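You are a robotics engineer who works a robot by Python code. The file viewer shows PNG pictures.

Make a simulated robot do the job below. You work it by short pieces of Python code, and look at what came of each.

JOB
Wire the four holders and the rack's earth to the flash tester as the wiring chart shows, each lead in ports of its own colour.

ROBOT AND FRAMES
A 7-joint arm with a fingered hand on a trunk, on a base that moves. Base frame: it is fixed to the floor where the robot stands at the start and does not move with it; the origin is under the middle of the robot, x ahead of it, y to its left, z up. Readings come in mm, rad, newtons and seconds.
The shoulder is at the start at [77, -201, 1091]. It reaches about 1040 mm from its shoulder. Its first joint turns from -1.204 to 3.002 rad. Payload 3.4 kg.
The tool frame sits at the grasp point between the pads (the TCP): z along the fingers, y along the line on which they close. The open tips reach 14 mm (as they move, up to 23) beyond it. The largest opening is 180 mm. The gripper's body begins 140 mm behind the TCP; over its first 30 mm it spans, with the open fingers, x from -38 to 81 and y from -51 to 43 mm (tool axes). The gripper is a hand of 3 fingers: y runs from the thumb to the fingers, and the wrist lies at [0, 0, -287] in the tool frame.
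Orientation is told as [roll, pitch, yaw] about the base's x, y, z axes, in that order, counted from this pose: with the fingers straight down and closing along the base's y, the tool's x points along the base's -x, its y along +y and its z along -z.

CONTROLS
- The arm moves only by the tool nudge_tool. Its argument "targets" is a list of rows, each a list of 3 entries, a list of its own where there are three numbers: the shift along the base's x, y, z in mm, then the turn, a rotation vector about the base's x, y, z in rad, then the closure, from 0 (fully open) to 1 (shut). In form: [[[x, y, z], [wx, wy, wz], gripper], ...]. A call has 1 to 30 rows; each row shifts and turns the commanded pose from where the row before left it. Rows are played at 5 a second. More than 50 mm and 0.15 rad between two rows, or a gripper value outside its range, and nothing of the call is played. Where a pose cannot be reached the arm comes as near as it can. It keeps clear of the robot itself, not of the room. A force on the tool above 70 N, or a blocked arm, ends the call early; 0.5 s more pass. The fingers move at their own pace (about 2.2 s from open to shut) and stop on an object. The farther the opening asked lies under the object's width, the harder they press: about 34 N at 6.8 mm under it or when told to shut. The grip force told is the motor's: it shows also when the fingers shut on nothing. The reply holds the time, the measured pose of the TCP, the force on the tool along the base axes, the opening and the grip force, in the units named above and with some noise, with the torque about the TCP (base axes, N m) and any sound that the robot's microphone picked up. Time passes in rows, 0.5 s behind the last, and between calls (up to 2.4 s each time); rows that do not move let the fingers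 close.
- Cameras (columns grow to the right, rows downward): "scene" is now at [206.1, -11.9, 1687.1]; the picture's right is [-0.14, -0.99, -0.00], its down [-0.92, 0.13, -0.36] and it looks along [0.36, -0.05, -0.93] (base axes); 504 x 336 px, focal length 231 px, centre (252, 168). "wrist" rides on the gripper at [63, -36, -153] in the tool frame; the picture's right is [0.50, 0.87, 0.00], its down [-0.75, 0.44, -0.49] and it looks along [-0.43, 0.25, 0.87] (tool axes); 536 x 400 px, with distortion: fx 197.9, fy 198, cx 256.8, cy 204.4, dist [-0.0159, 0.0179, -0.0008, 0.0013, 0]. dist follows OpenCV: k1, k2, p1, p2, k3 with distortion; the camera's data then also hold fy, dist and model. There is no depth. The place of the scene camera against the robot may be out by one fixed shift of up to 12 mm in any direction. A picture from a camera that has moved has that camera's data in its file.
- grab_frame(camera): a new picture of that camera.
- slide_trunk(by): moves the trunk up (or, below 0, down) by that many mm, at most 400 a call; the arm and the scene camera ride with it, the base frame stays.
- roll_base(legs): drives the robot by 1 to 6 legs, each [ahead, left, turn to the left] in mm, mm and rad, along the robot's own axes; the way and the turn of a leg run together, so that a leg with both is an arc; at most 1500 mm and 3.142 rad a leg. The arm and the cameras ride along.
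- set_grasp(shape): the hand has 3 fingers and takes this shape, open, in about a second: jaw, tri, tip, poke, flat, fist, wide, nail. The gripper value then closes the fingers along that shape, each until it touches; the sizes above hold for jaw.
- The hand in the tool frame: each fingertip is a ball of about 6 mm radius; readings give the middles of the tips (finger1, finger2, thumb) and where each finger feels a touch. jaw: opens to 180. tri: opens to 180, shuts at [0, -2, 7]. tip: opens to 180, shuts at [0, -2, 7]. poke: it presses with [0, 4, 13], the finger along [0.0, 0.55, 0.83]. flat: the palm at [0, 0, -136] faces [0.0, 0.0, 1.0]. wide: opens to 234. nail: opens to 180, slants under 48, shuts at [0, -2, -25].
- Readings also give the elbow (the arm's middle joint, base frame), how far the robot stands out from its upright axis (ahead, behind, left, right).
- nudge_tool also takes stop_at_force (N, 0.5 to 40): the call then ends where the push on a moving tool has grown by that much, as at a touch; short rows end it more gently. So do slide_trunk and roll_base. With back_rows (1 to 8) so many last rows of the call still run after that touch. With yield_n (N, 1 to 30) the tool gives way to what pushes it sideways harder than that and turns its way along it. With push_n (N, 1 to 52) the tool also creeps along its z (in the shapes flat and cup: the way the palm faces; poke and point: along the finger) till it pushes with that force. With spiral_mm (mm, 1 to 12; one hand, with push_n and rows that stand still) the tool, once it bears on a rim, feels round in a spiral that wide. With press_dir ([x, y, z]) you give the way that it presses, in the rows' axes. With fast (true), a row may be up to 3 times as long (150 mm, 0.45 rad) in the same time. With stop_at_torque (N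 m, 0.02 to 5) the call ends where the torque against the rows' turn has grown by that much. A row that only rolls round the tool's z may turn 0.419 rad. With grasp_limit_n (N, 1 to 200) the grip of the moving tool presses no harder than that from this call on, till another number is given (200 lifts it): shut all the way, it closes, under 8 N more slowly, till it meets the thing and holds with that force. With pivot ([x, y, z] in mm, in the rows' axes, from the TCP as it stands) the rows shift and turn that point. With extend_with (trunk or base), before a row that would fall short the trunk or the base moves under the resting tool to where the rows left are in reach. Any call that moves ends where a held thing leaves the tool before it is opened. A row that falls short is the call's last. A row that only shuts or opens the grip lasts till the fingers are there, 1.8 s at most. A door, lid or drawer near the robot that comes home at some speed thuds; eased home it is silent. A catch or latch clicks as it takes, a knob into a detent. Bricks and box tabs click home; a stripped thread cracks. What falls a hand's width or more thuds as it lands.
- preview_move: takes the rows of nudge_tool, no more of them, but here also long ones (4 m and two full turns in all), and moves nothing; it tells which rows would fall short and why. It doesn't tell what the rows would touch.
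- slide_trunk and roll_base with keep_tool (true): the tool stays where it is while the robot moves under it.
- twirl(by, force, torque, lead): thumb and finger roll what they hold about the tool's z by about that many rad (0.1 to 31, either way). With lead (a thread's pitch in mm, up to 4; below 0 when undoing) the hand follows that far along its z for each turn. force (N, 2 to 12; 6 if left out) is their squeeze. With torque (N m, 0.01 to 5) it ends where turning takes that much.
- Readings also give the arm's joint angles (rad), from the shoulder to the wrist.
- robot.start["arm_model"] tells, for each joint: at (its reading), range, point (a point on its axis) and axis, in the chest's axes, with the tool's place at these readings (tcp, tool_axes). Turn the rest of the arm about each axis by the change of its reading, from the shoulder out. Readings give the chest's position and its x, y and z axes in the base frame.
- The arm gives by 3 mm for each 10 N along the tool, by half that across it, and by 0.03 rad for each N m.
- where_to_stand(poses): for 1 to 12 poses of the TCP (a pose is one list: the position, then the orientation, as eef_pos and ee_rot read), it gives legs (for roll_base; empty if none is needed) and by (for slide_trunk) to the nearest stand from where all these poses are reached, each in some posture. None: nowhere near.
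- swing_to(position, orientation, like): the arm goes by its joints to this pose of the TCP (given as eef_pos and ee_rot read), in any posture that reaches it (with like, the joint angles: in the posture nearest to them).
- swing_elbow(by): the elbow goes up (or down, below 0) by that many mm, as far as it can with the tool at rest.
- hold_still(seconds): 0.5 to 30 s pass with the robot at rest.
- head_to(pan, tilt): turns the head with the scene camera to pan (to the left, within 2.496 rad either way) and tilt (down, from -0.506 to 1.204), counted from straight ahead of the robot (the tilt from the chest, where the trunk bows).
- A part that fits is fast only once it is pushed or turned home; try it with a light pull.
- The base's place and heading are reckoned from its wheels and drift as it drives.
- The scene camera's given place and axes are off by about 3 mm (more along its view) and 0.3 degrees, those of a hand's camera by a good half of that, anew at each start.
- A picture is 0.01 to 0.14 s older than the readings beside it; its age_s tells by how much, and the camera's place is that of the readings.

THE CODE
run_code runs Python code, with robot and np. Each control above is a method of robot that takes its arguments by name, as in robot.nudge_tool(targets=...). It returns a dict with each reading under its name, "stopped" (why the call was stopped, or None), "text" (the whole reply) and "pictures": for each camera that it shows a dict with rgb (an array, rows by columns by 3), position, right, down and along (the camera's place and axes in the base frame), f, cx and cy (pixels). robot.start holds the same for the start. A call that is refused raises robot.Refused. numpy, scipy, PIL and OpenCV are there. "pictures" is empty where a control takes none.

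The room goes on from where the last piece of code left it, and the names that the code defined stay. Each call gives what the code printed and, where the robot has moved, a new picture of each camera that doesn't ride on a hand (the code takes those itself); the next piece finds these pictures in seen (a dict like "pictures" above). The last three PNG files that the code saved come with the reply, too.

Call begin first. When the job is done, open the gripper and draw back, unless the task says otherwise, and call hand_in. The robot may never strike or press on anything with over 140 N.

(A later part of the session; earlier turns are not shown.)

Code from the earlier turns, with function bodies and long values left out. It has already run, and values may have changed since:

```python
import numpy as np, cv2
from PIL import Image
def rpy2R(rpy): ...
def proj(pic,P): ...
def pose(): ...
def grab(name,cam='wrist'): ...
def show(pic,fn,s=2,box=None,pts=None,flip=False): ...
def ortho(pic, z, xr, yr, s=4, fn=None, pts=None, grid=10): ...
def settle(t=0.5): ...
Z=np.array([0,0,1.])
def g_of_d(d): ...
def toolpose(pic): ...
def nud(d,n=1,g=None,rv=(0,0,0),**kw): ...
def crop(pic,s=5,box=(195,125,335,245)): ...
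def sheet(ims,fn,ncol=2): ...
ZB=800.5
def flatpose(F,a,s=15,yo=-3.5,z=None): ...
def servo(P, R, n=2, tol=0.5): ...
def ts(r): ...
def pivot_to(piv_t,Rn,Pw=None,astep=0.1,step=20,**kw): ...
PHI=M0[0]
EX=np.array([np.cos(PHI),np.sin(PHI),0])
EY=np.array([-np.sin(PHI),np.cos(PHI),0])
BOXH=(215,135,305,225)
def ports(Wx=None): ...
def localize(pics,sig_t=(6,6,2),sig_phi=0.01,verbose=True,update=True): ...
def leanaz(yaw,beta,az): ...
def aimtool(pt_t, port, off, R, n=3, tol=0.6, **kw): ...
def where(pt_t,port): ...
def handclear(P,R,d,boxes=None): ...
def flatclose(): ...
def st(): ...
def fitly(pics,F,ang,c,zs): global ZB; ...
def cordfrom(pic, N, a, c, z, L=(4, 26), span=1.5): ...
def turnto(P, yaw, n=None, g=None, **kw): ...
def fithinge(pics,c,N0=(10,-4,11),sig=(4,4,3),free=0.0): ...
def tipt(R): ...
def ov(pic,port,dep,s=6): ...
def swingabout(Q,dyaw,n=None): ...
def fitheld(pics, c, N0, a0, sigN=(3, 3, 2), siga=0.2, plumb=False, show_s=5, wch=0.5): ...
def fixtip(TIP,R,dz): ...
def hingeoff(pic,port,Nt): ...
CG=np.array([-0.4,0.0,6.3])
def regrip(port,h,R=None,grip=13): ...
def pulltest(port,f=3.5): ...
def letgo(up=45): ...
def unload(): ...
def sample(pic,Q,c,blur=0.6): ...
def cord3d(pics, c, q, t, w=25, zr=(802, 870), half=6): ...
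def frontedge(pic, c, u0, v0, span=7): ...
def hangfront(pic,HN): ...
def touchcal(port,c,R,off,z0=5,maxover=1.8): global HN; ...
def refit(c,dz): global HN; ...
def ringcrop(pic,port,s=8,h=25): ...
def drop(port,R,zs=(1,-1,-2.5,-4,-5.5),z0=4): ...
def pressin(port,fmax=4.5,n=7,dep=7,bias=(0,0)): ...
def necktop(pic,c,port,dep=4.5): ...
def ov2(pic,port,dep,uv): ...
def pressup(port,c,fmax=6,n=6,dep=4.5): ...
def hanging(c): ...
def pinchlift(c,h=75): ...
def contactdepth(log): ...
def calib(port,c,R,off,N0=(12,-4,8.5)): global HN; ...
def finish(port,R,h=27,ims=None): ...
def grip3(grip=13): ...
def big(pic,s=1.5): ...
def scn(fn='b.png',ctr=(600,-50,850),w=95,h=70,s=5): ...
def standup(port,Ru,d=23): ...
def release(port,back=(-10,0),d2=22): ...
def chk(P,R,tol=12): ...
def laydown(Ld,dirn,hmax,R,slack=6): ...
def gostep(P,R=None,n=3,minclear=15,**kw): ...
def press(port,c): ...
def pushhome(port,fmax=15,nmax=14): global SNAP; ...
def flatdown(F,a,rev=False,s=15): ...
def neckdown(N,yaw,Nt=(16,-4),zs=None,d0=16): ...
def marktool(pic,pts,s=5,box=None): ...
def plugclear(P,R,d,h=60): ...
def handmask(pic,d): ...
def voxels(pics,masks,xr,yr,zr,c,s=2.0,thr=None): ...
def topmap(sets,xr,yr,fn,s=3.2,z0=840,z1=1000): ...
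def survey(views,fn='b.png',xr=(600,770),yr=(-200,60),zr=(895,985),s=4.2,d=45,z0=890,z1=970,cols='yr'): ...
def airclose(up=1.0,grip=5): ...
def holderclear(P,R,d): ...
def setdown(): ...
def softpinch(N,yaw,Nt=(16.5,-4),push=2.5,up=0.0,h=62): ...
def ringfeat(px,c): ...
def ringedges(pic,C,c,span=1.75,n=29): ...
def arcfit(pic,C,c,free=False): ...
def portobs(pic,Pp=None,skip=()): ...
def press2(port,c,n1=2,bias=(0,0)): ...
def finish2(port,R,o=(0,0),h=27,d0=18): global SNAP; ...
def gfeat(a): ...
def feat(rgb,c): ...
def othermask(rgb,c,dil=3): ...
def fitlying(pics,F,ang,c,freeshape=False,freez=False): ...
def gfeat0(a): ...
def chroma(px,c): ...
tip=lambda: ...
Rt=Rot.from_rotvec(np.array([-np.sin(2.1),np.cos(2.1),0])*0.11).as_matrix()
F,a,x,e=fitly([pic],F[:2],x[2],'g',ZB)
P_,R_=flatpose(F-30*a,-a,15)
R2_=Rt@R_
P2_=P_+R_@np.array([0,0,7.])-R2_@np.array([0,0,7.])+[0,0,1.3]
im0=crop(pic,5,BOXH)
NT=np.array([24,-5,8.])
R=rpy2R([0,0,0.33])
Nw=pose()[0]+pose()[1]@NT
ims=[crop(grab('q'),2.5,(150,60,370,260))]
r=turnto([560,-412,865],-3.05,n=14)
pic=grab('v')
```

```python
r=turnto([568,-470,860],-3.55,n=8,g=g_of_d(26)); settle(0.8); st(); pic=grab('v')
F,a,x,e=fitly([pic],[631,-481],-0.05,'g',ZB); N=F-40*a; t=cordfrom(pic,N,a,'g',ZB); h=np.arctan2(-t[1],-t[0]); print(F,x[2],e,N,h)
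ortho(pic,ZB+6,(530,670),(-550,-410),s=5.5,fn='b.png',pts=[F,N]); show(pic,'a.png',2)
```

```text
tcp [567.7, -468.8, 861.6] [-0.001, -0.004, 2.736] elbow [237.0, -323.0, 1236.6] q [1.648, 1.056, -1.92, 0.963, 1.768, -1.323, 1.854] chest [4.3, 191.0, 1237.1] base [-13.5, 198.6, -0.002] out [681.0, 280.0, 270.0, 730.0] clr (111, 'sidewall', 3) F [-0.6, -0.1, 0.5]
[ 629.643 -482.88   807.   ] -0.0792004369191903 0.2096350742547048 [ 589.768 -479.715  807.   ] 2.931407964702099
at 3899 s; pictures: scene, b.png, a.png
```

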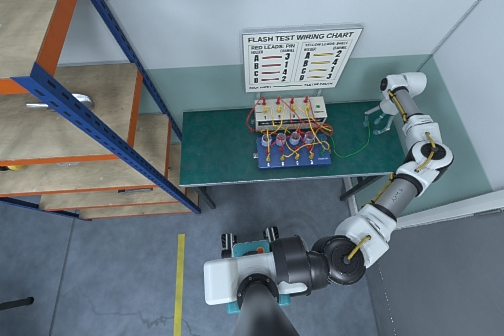

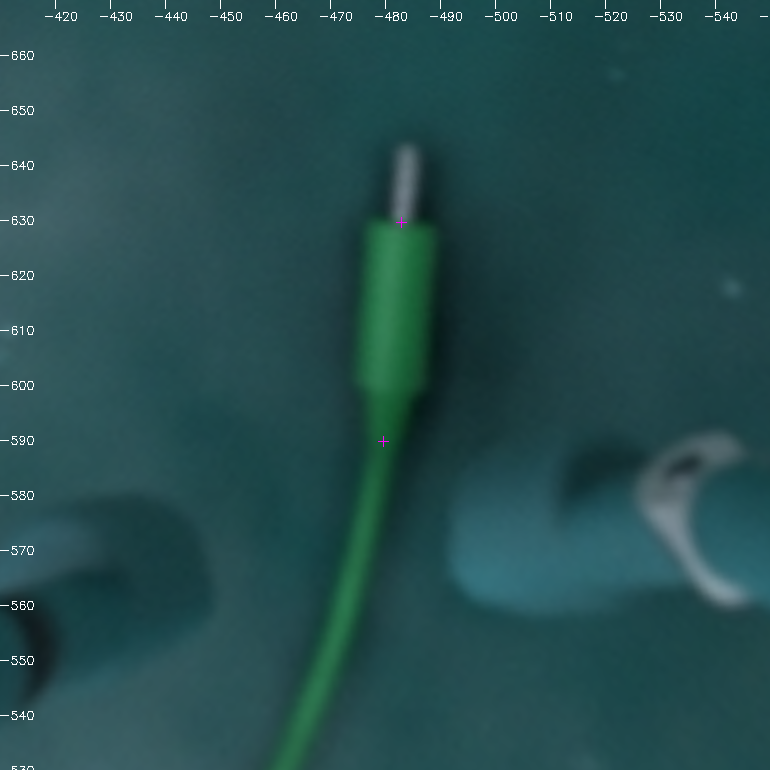

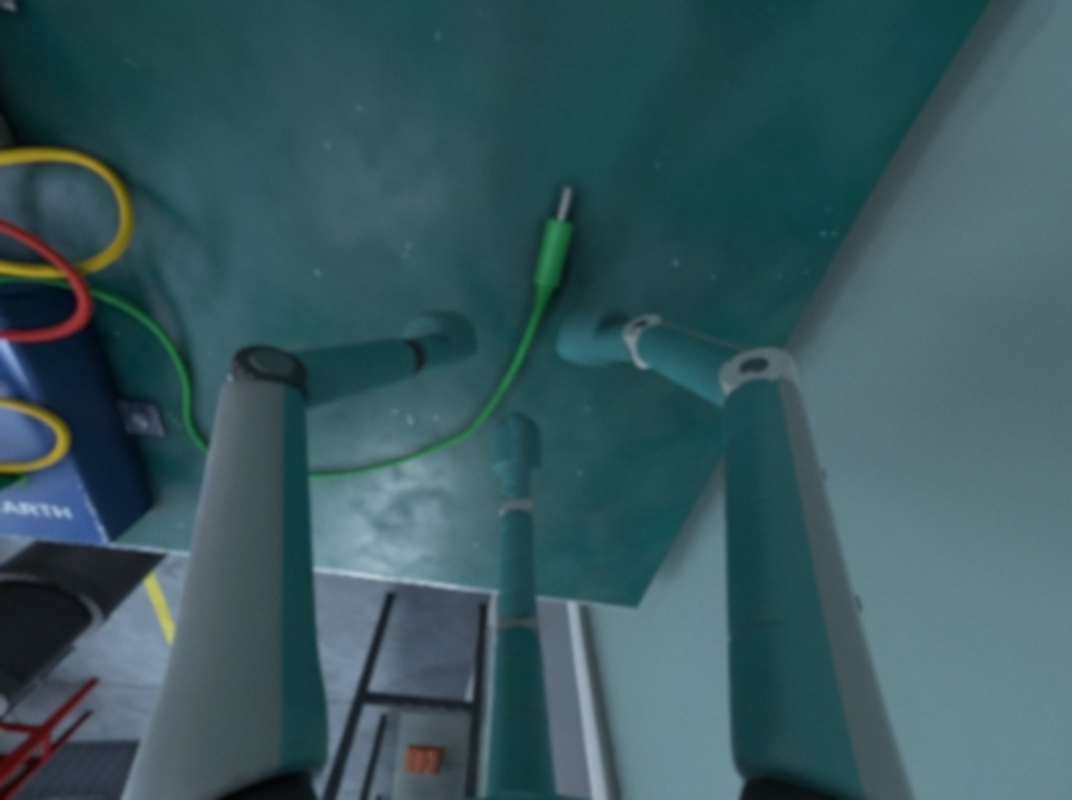

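```python
pic=softpinch(N,h-0.3,Nt=(18,-8),push=2.5); show(pic,'b.png',2); st()
```

```text
err [0.253 1.793 5.127]
F [0.7, 0.0, 1.6] w 20.0 gf 0.0 tips [[14, 7, 7], [-14, 8, 7], [0, -17, 7]] touch None stopped in row 11: the force on the tool changed by as much as was asked; the commanded pose now lies on the row's line, as far along as the tool got
err [-1.112  3.059 -0.462]
h 14.838213637020772
F [-0.2, -0.7, 2.9] w 0.1 gf 5.2 tips [[5, 5, 10], [-10, 6, 7], [0, -3, 8]] touch None 
F [-0.6, 0.3, 0.1] w 0.1 gf 4.9 tips [[5, 5, 10], [-6, 4, 6], [0, -3, 8]] touch None 
tcp [568.5, -474.4, 890.4] [-0.002, 0.001, 2.632] elbow [228.6, -325.4, 1246.9] q [1.695, 1.073, -1.906, 0.974, 1.747, -1.372, 1.957] chest [4.2, 190.9, 1237.3] base [-13.5, 198.6, -0.002] out [681.0, 280.0, 270.0, 728.0] clr (106, 'sidewall', 3) F [0.7, -0.1, -0.6]
at 3913 s; pictures: scene, a.png, b.png
```

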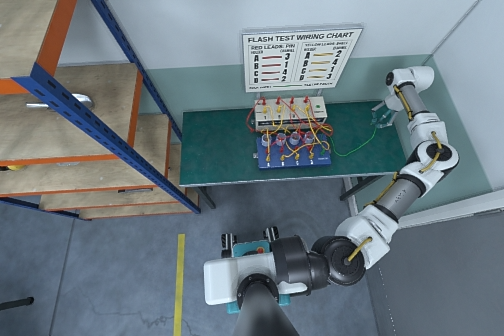

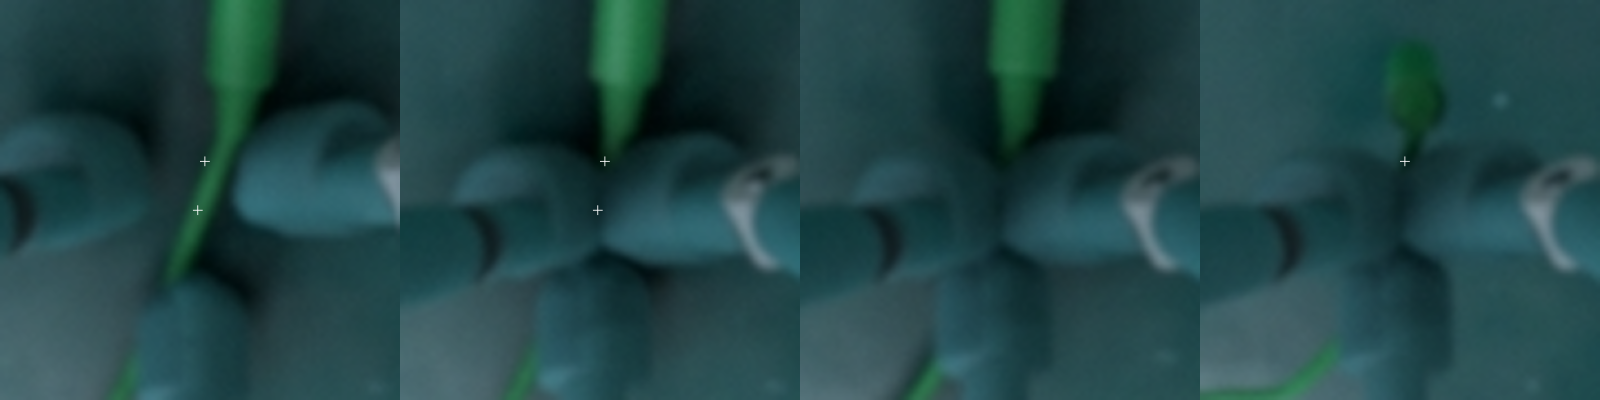

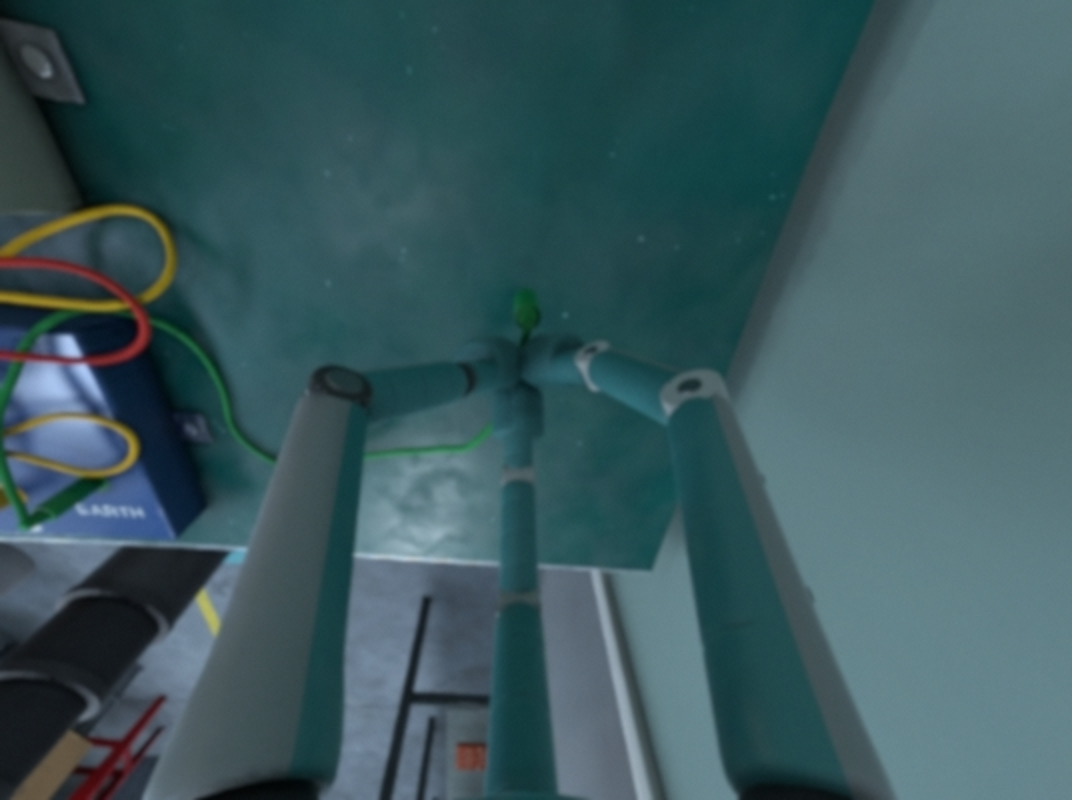

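```python
port='Tg'; c='g'; T=ports()[port]; HN=np.array([16,-7,10.])
for nm,R_ in (('left',leanaz(-2.0,0.36,1.85)),('leftfront',leanaz(-1.5,0.36,2.25)),('front',leanaz(-1.0,0.36,2.7)),('front2',leanaz(-0.4,0.36,-2.95))):
    print(nm,[(handclear(P_,R_,7),plugclear(P_,R_,7,h=50)) for P_ in (T+Z*36-R_@HN,)])
for yw in (-2.1,-1.75,-1.4,-1.0):
    R_=leanaz(yw,0.08,np.pi+PHI); print(yw,plugclear(T+Z*17-R_@CG,R_,17,h=48),handclear(T+Z*17-R_@CG,R_,17,boxes=['chart']))
r=gostep([580,-420,1000],rpy2R([0,0,-3.0]),n=2,step=12,astep=0.07,stop_at_force=2.5); st()
r=gostep([610,-330,1040],leanaz(-2.0,0.2,2.2),n=3,step=12,astep=0.07,stop_at_force=2.5); settle(0.8); st(); show(grab('w'),'c.png',2); scn('b.png',(580,-280,860),65,55,8)
```

```text
left [((20.3, 'chart'), (33.4, '4r'))]
leftfront [((33.2, 'chart'), (30.6, '4r'))]
front [((18.8, 'chart'), (23.3, '4y'))]
front2 [((14.2, 'chart'), (27.1, '4y'))]
-2.1 (19.1, '4r') (10.2, 'chart')
-1.75 (11.6, '4r') (24.9, 'chart')
-1.4 (12.3, '4y') (18.7, 'chart')
-1.0 (1.2, '4y') (5.3, 'chart')
tcp [580.6, -421.0, 1000.7] [0.0, 0.001, -3.002] elbow [216.0, -330.4, 1285.5] q [1.941, 1.089, -1.913, 1.155, 1.721, -1.583, 1.471] chest [5.9, 192.5, 1229.9] base [-13.5, 198.6, -0.002] out [674.0, 280.0, 270.0, 664.0] clr (127, 'wall', 3) F [-0.2, -0.5, 0.0]
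tcp [609.6, -331.0, 1040.2] [0.177, -0.097, -2.011] elbow [208.7, -332.5, 1298.4] q [2.047, 1.101, -1.937, 1.557, 1.557, -1.552, 0.848] chest [6.4, 193.1, 1225.6] base [-13.5, 198.6, -0.002] out [669.0, 280.0, 270.0, 613.0] clr (109, 'chart', 4) F [-0.2, 0.4, -0.6]
at 3926 s; pictures: scene, c.png, b.png
```

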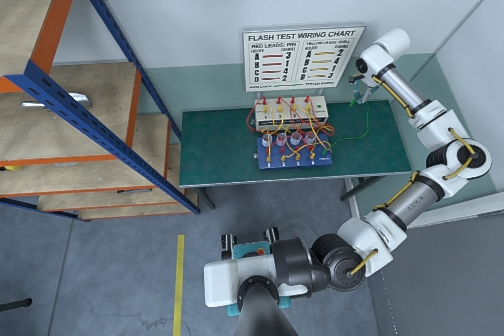

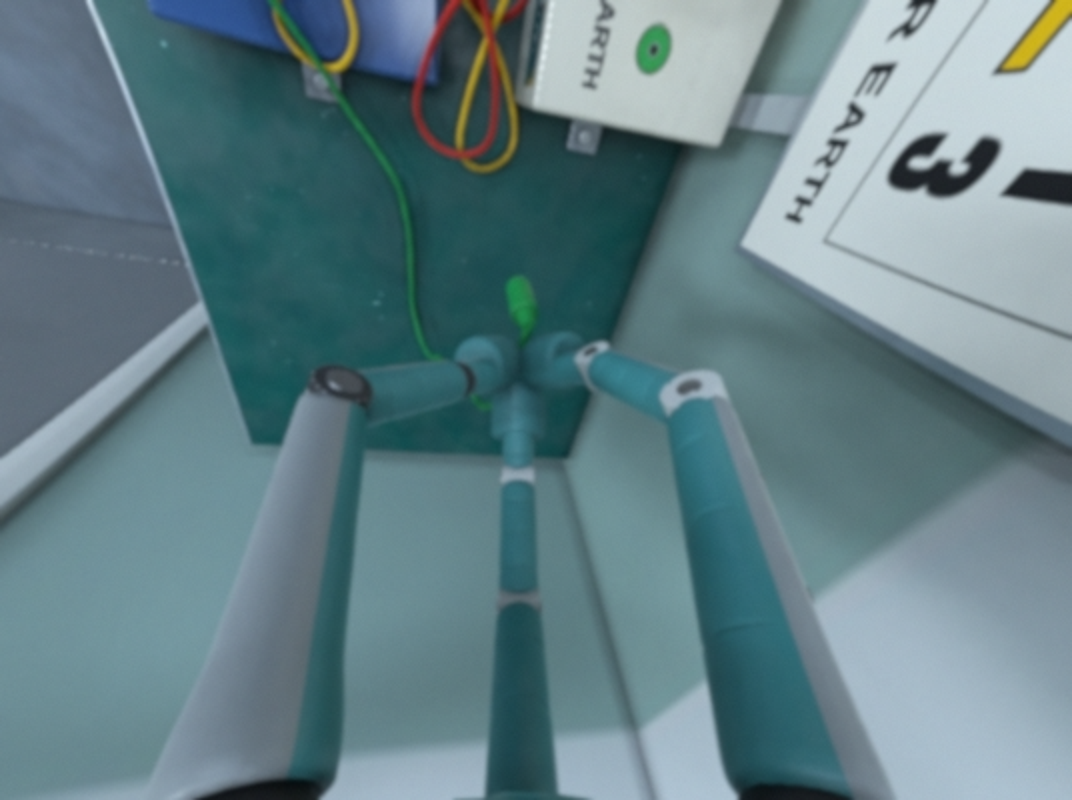

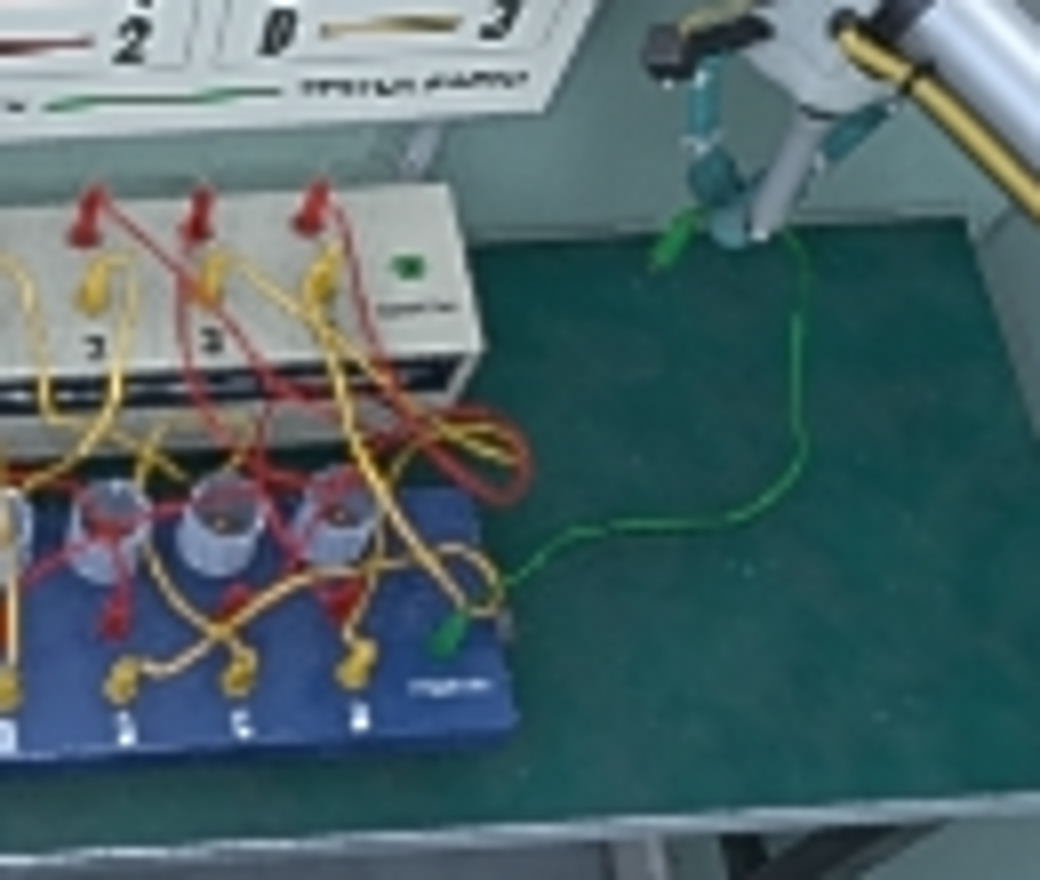

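```python
Rl=leanaz(-1.6,0.36,2.15); off=EX*17-EY*16
for P_ in (T+Z*36-Rl@HN,T+Z*53+off-Rl@HN): print(handclear(P_,Rl,7),plugclear(P_,Rl,7,h=45))
r=gostep(T+off+Z*115-Rl@HN,Rl,n=2,step=10,astep=0.05,stop_at_force=2.5); settle(0.6); localize([grab('q')],sig_t=(6,6,0.3)); T=ports()[port]
r=gostep(T+off+Z*80-Rl@HN,Rl,n=1,step=8,stop_at_force=2.5); settle(1.2); localize([grab('q')],sig_t=(6,6,0.3)); T=ports()[port]; st(); pic=grab('w'); show(pic,'c.png',2); scn('b.png',(600,-230,880),65,55,8)
x,e,ims0=fithinge([pic],c,N0=HN,sig=(6,6,3)); print(x,e); Image.fromarray(ims0[0]).save('a.png')
```

```text
(35.0, 'tester') (33.4, '4r')
(19.7, 'chart') (52.4, '4r')
ports [['Tg']] shift [-1.239  2.122 -0.002 -0.   ] rms px 0.0
ports [['Tg']] shift [ 1.367 -1.772  0.002  0.   ] rms px 0.0
tcp [704.2, -238.7, 995.6] [0.214, -0.291, -1.63] elbow [296.3, -263.8, 1294.0] q [1.957, 0.82, -2.018, 1.471, 1.447, -1.407, 0.663] chest [9.0, 194.2, 1217.8] base [-13.5, 198.6, -0.002] out [745.0, 280.0, 270.0, 552.0] clr (32, 'chart', 4) F [-1.0, -0.9, -0.3]
[17.848 -5.958 18.294  0.     0.   ] 0.469769246824687
at 3937 s; pictures: scene, c.png, b.png, a.png
```

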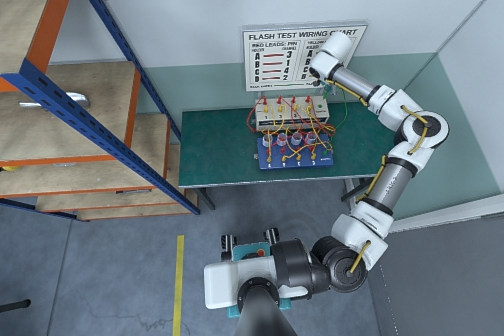

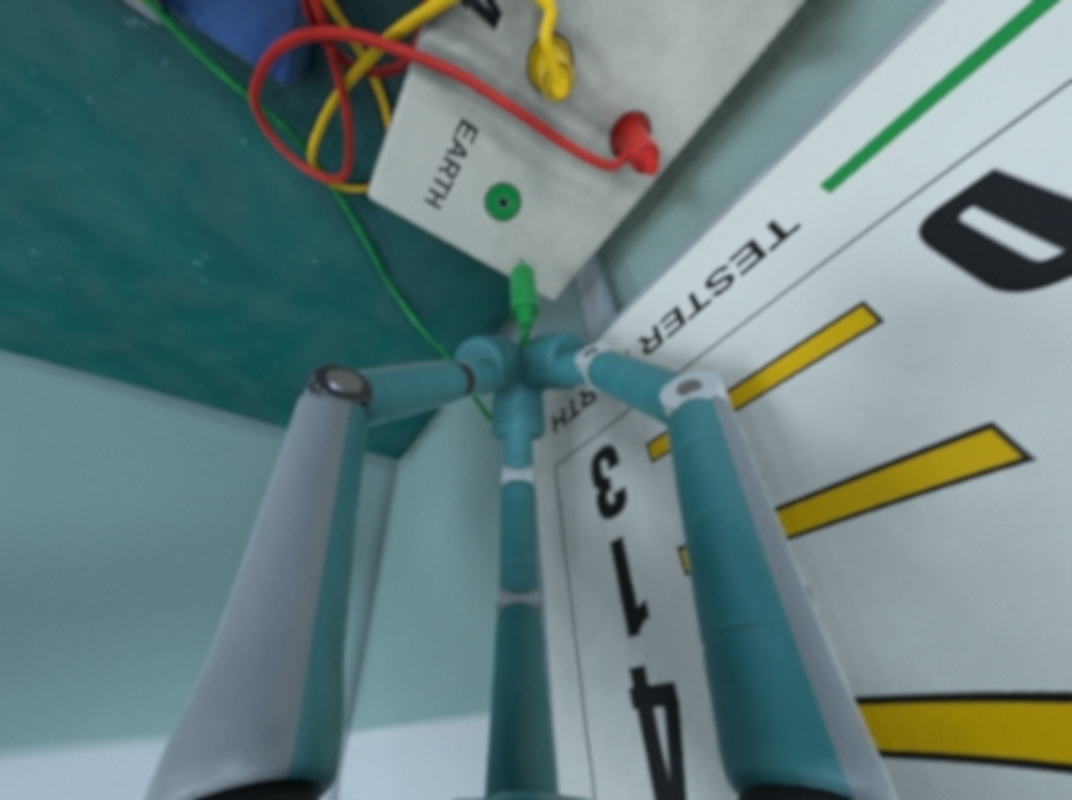

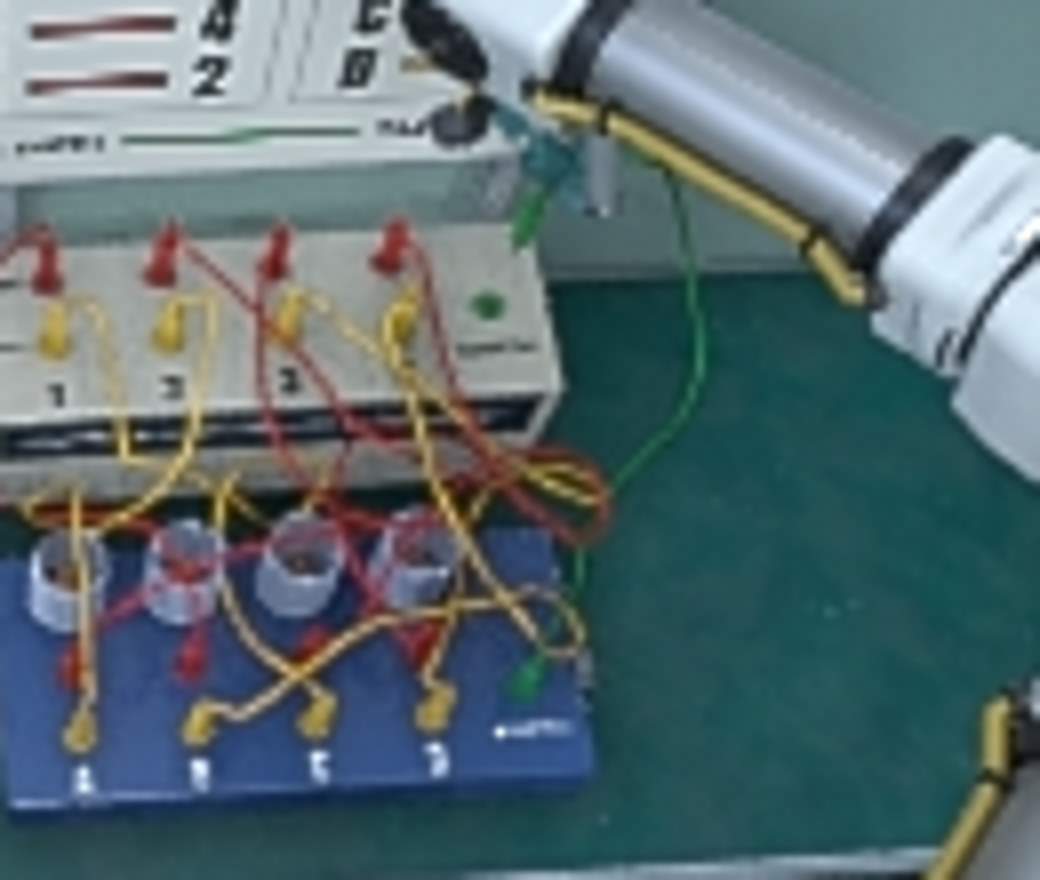

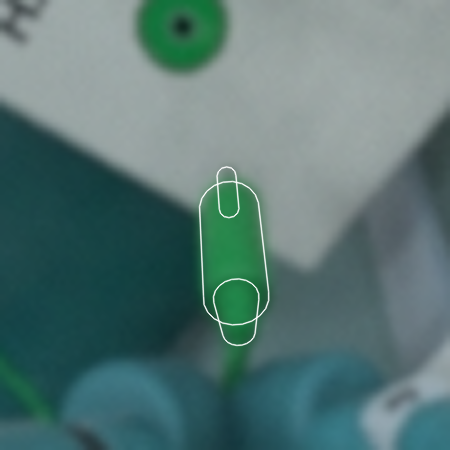

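```python
HN=x[:3].copy(); off=EX*16-EY*14
ARC={port}; ims=calib(port,c,Rl,off,N0=tuple(HN)); sheet([cv2.resize(i,(400,400)) for i in ims],'a.png',3); localize([grab('q')],sig_t=(6,6,0.3))
tip=lambda: HN+pose()[1].T@(-Z*54)
d,pic=aimtool(tip(),port,Z*7,Rl,n=1,tol=1); d,pic=aimtool(tip(),port,Z*4,Rl,n=3,tol=0.5); settle(1.0); d,pic=where(tip(),port); print(d,[o[0] for o in portobs(pic)]); show(pic,'c.png',2); Image.fromarray(cv2.resize(ov(pic,port,-4),(600,600))).save('b.png'); st()
```

```text
hinge [17.9 -6.  18.3] 0.52
model 260.3 131.9 seen [260.5 131.9]
[ 2.11  0.03 -0.1   1.  ]
[ 1.62 -0.12  0.1  -0.1 ]
[ 1.09 -0.05 -0.1  -0.6 ]
[-1.54 -0.13 -0.   -0.1 ]
[-2.72  0.   -0.1  -0.4 ]
[-4.35 -0.03 -0.2  -1.7 ]
[-4.29  0.16 -0.3   0.1 ]
[-6.81  0.08 -0.1   0.2 ]
[-7.18 -0.13 -0.4  -0.3 ]
[-8.57 -0.64  0.3   0.  ]
[-10.7   -0.74   0.6    0.1 ]
contact at -8.72
hinge [19.1 -6.8  8.7] -> [19.5 -6.6  8.7] 0.6
ports [['Tg']] shift [-0.22   0.049 -0.    -0.   ] rms px 0.0
[-0.386 -0.265  4.759] ['Tg']
tcp [689.0, -227.6, 974.8] [0.214, -0.291, -1.63] elbow [287.8, -272.1, 1286.5] q [1.932, 0.857, -2.009, 1.566, 1.405, -1.405, 0.733] chest [8.9, 194.2, 1217.8] base [-13.5, 198.6, -0.002] out [728.0, 280.0, 270.0, 562.0] clr (50, 'chart', 4) F [-0.7, -0.4, -0.2]
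at 3961 s; pictures: scene, a.png, c.png, b.png
```

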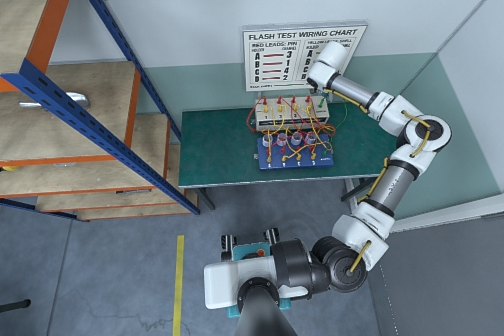

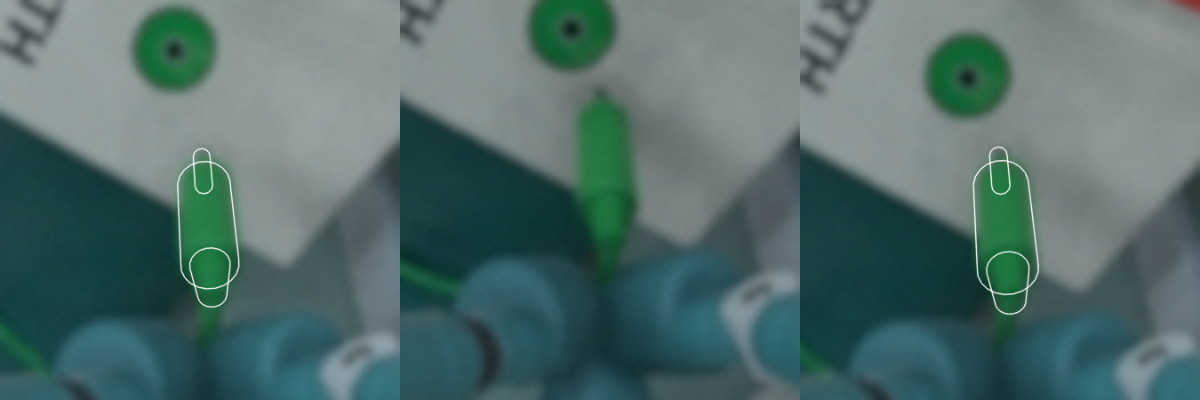

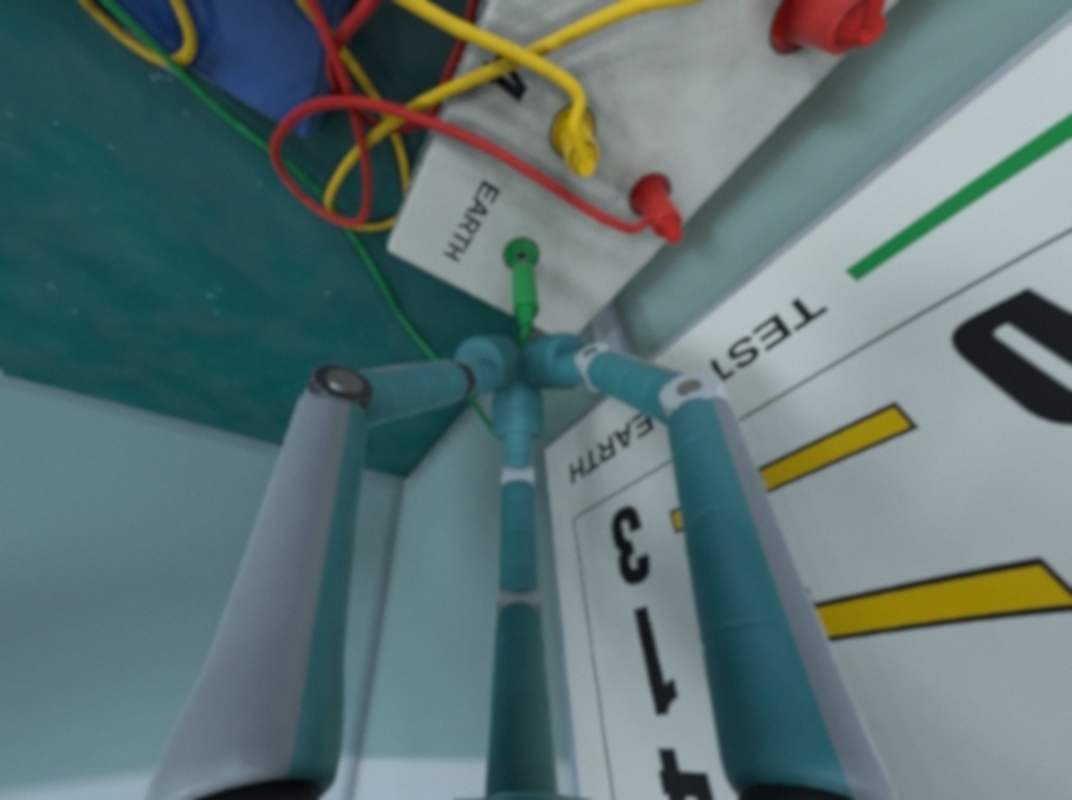

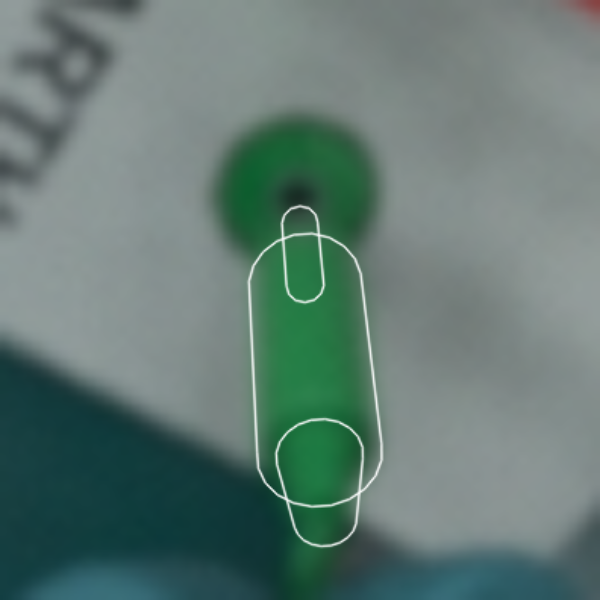

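```python
r,d,pic,im2=drop(port,Rl); sheet([cv2.resize(i,(300,300)) for i in im2],'b.png',3); Image.fromarray(cv2.resize(ov(pic,port,3.5),(600,600))).save('a.png'); st()
```

```text
[-0.09  0.09  4.91]
[0.49 0.36 1.64] [0.3, 1.1, -0.1]
[-0.75 -0.3  -2.51] [0.0, 0.1, 0.1]
[-0.85 -0.75 -0.88] [-0.2, 0.8, 0.0]
[ 0.42  0.14 -5.83] [-0.1, 0.6, -0.2]
[ 0.48  0.55 -5.03] [0.0, 0.2, 0.2]
tcp [690.3, -227.4, 964.8] [0.214, -0.291, -1.626] elbow [289.6, -270.1, 1285.5] q [1.909, 0.852, -2.019, 1.56, 1.395, -1.382, 0.742] chest [7.9, 193.2, 1222.3] base [-13.5, 198.6, -0.002] out [729.0, 280.0, 270.0, 561.0] clr (49, 'chart', 4) F [0.0, 0.2, 0.2]
at 3971 s; pictures: scene, b.png, a.png
```

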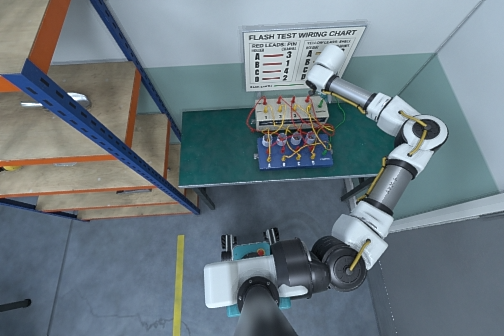

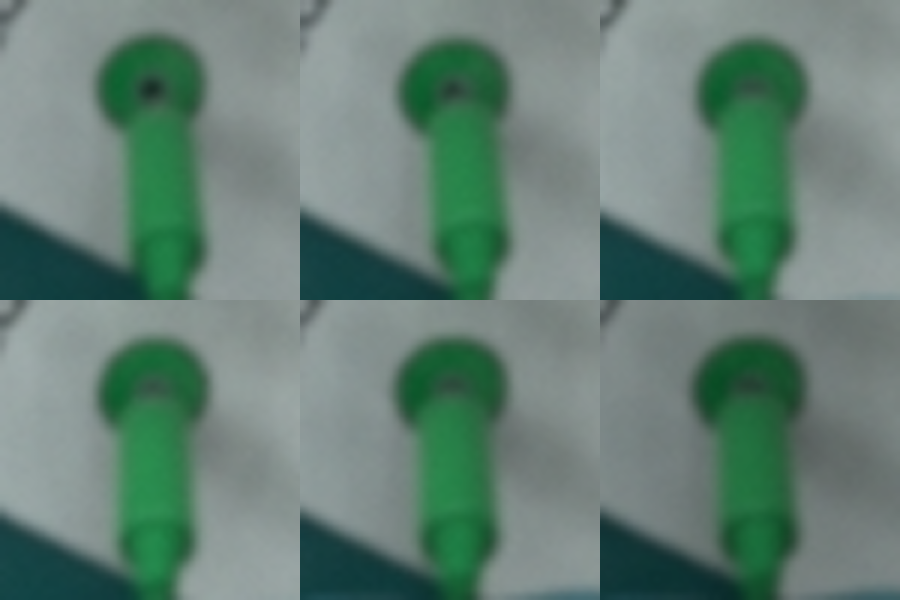

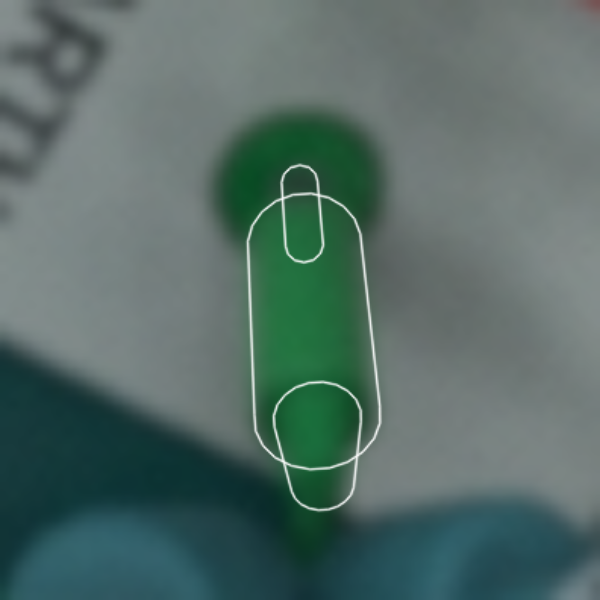

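```python
r,d,pic,ims=pressin(port,n=3,dep=4,fmax=3); r,pic,im2=pressup(port,c,n=4,dep=4.5,fmax=4); sheet([cv2.resize(i,(300,300)) for i in ims+im2],'a.png',5); st()
```

```text
[ 0.4  1.1 -7. ] [-0.1, -0.7, 0.2] None
[ 0.4 -0.8 -9.8] [-0.4, -0.4, 0.4] None
[ -0.   -0.5 -13.1] [-0.2, -0.3, 0.2] None
0 off [0.  7.1] h 56.1 [-0.2, -0.3, 0.2] None
1 off [0.2 6.9] h 57.2 [-1.4, 0.4, 0.4] None
2 off [-0.1  6.7] h 55.2 [-0.3, -0.3, -0.9] None
3 off [-0.1  6.3] h 54.1 [-0.8, 0.2, 0.0] None
4 off [-0.3  6.3] h 53.9 [0.1, 0.2, 0.4] None
tcp [688.5, -240.7, 953.3] [0.214, -0.291, -1.628] elbow [288.7, -277.0, 1280.2] q [1.89, 0.869, -2.018, 1.545, 1.381, -1.363, 0.721] chest [7.9, 193.1, 1222.3] base [-13.5, 198.6, -0.002] out [729.0, 280.0, 270.0, 565.0] clr (48, 'chart', 4) F [0.1, 0.2, 0.4]
at 3981 s; pictures: scene, a.png
```

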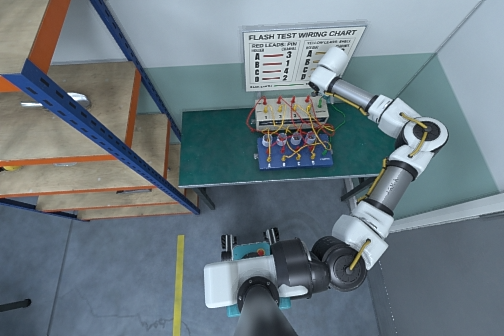

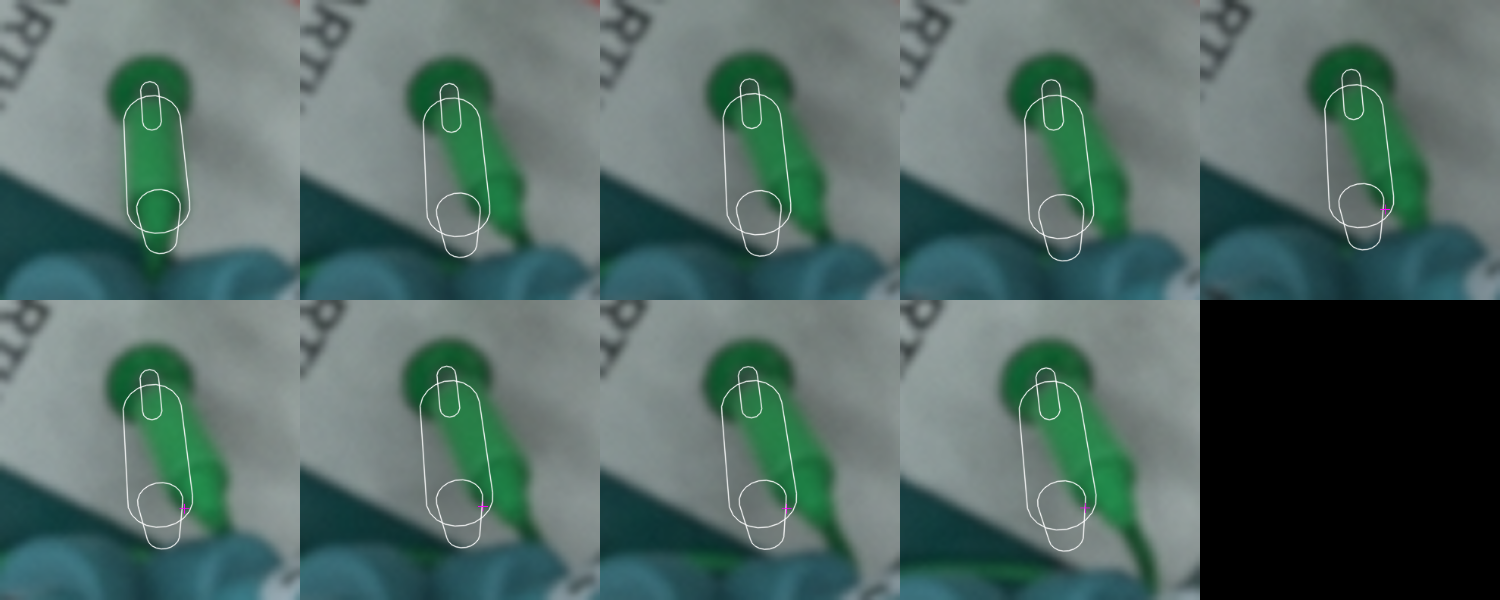

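```python
ts(settle(0.5)); pic=grab('w'); show(pic,'a.png',2); show(pic,'b.png',8,box=(200,100,330,230)); scn('c.png',(690,-230,920),30,30,14)
```

```text
F [-0.7, -0.9, 0.5] w 0.1 gf 4.6 tips [[3, 5, 8], [-6, 4, 6], [0, -3, 8]] touch None
at 3982 s; pictures: scene, a.png, b.png, c.png
```

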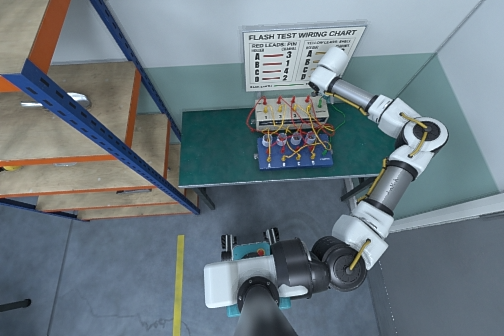

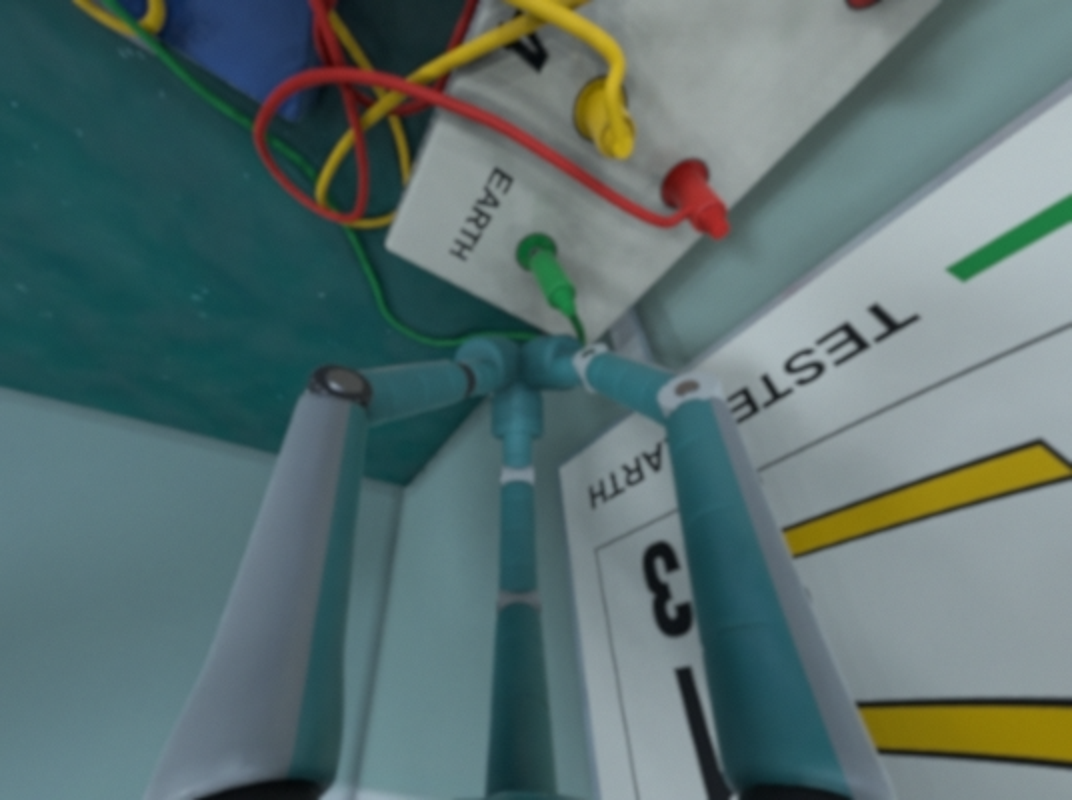

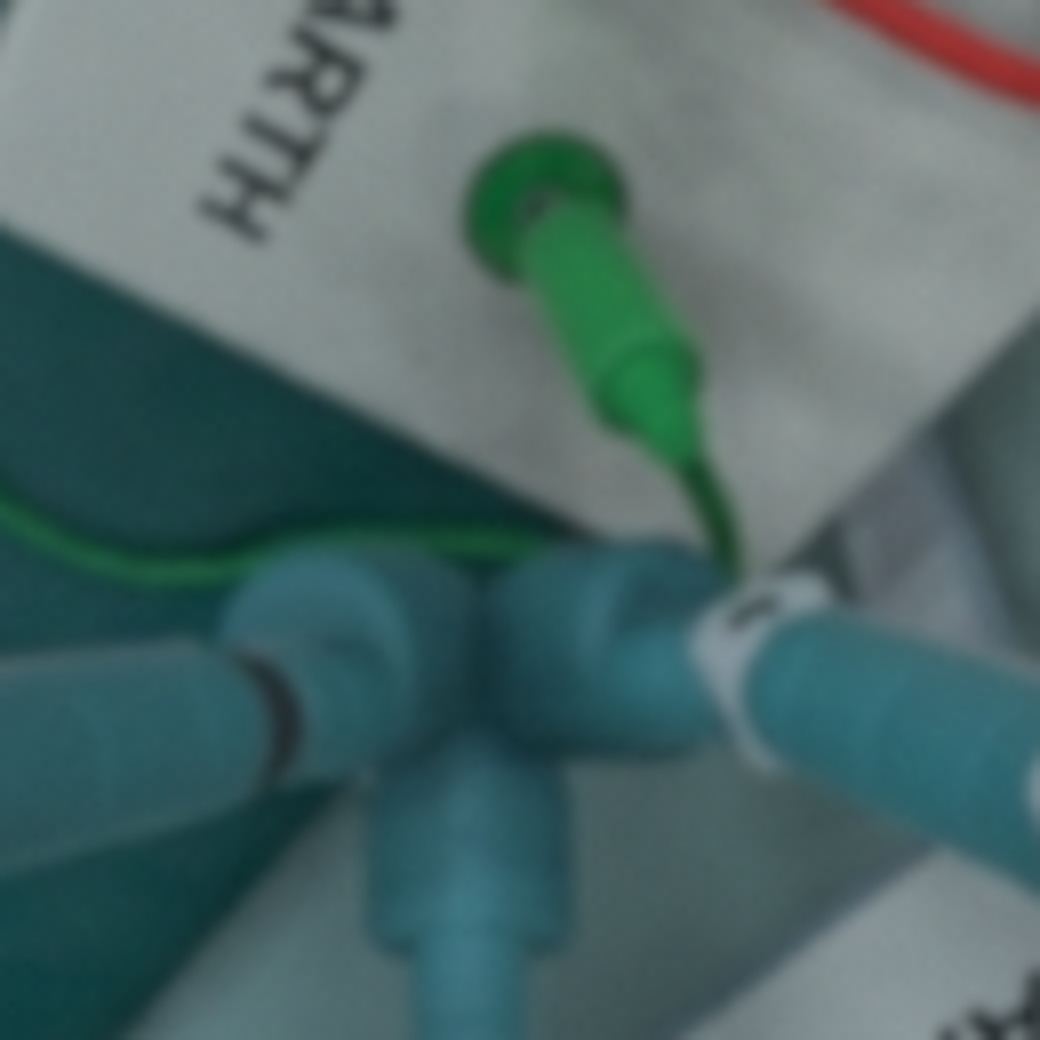

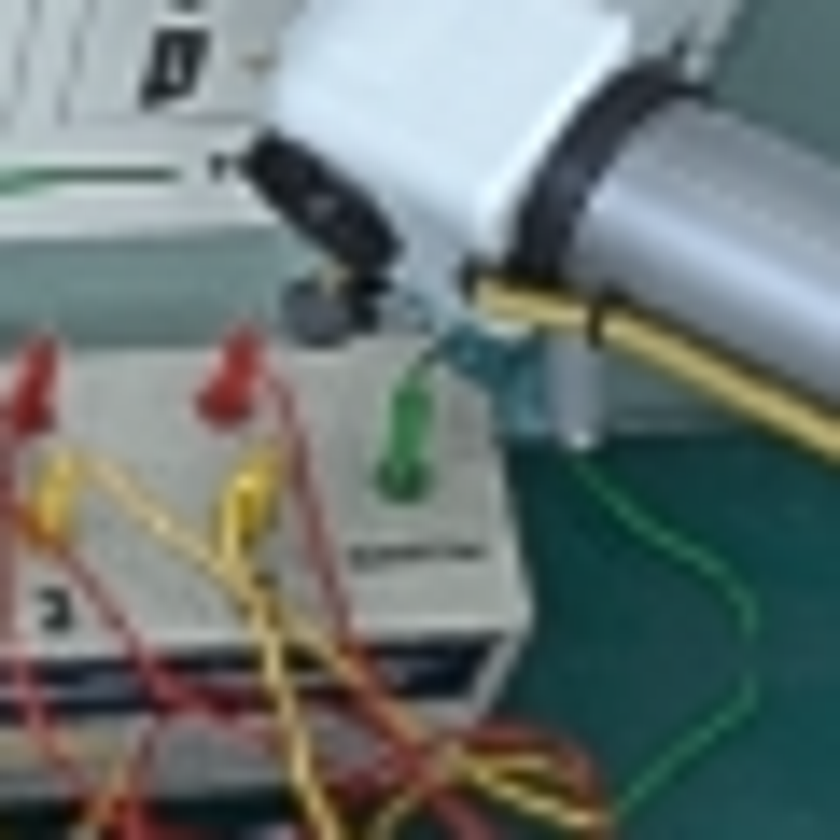

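```python
print(CG)
pa=pic; r=nud([0,0,35],7,stop_at_force=2); nud([0,0,0],3,g=g_of_d(24)); 
Ru=leanaz(-1.7,0.08,np.pi+PHI); r=pivot_to(CG,Ru,T+Z*80+[0,-8,0],astep=0.06,step=4,stop_at_force=2); settle(0.6); pb=grab('v'); st()
r=gostep(T+Z*80+[-30,10,0]-Ru@CG,leanaz(-1.2,0.2,np.pi),n=1,step=8,astep=0.08); settle(0.6); pc=grab('v'); st()
ims=[]
for p_ in (pa,pb,pc):
    u,v=proj(p_,T+Z*20)[0].astype(int); ims.append(crop(p_,7,(u-40,v-40,u+40,v+40)))
sheet(ims,'a.png',3)
```

```text
[-0.4  0.   6.3]
tcp [685.7, -215.2, 984.2] [0.084, -0.001, -1.699] elbow [294.6, -263.7, 1284.2] q [1.93, 0.84, -1.911, 1.321, 1.742, -1.442, 0.572] chest [9.8, 192.5, 1212.5] base [-13.5, 198.6, -0.002] out [743.0, 280.0, 270.0, 551.0] clr (31, 'chart', 3) F [0.0, 0.2, -0.3]
tcp [656.3, -202.3, 987.4] [0.181, -0.072, -1.207] elbow [249.9, -310.1, 1280.0] q [2.014, 0.998, -1.941, 1.63, 1.653, -1.354, 0.23] chest [11.4, 193.0, 1205.0] base [-13.5, 198.6, -0.002] out [716.0, 280.0, 270.0, 594.0] clr (80, 'chart', 4) F [-0.5, -0.5, 0.0]
at 3991 s; pictures: scene, a.png
```

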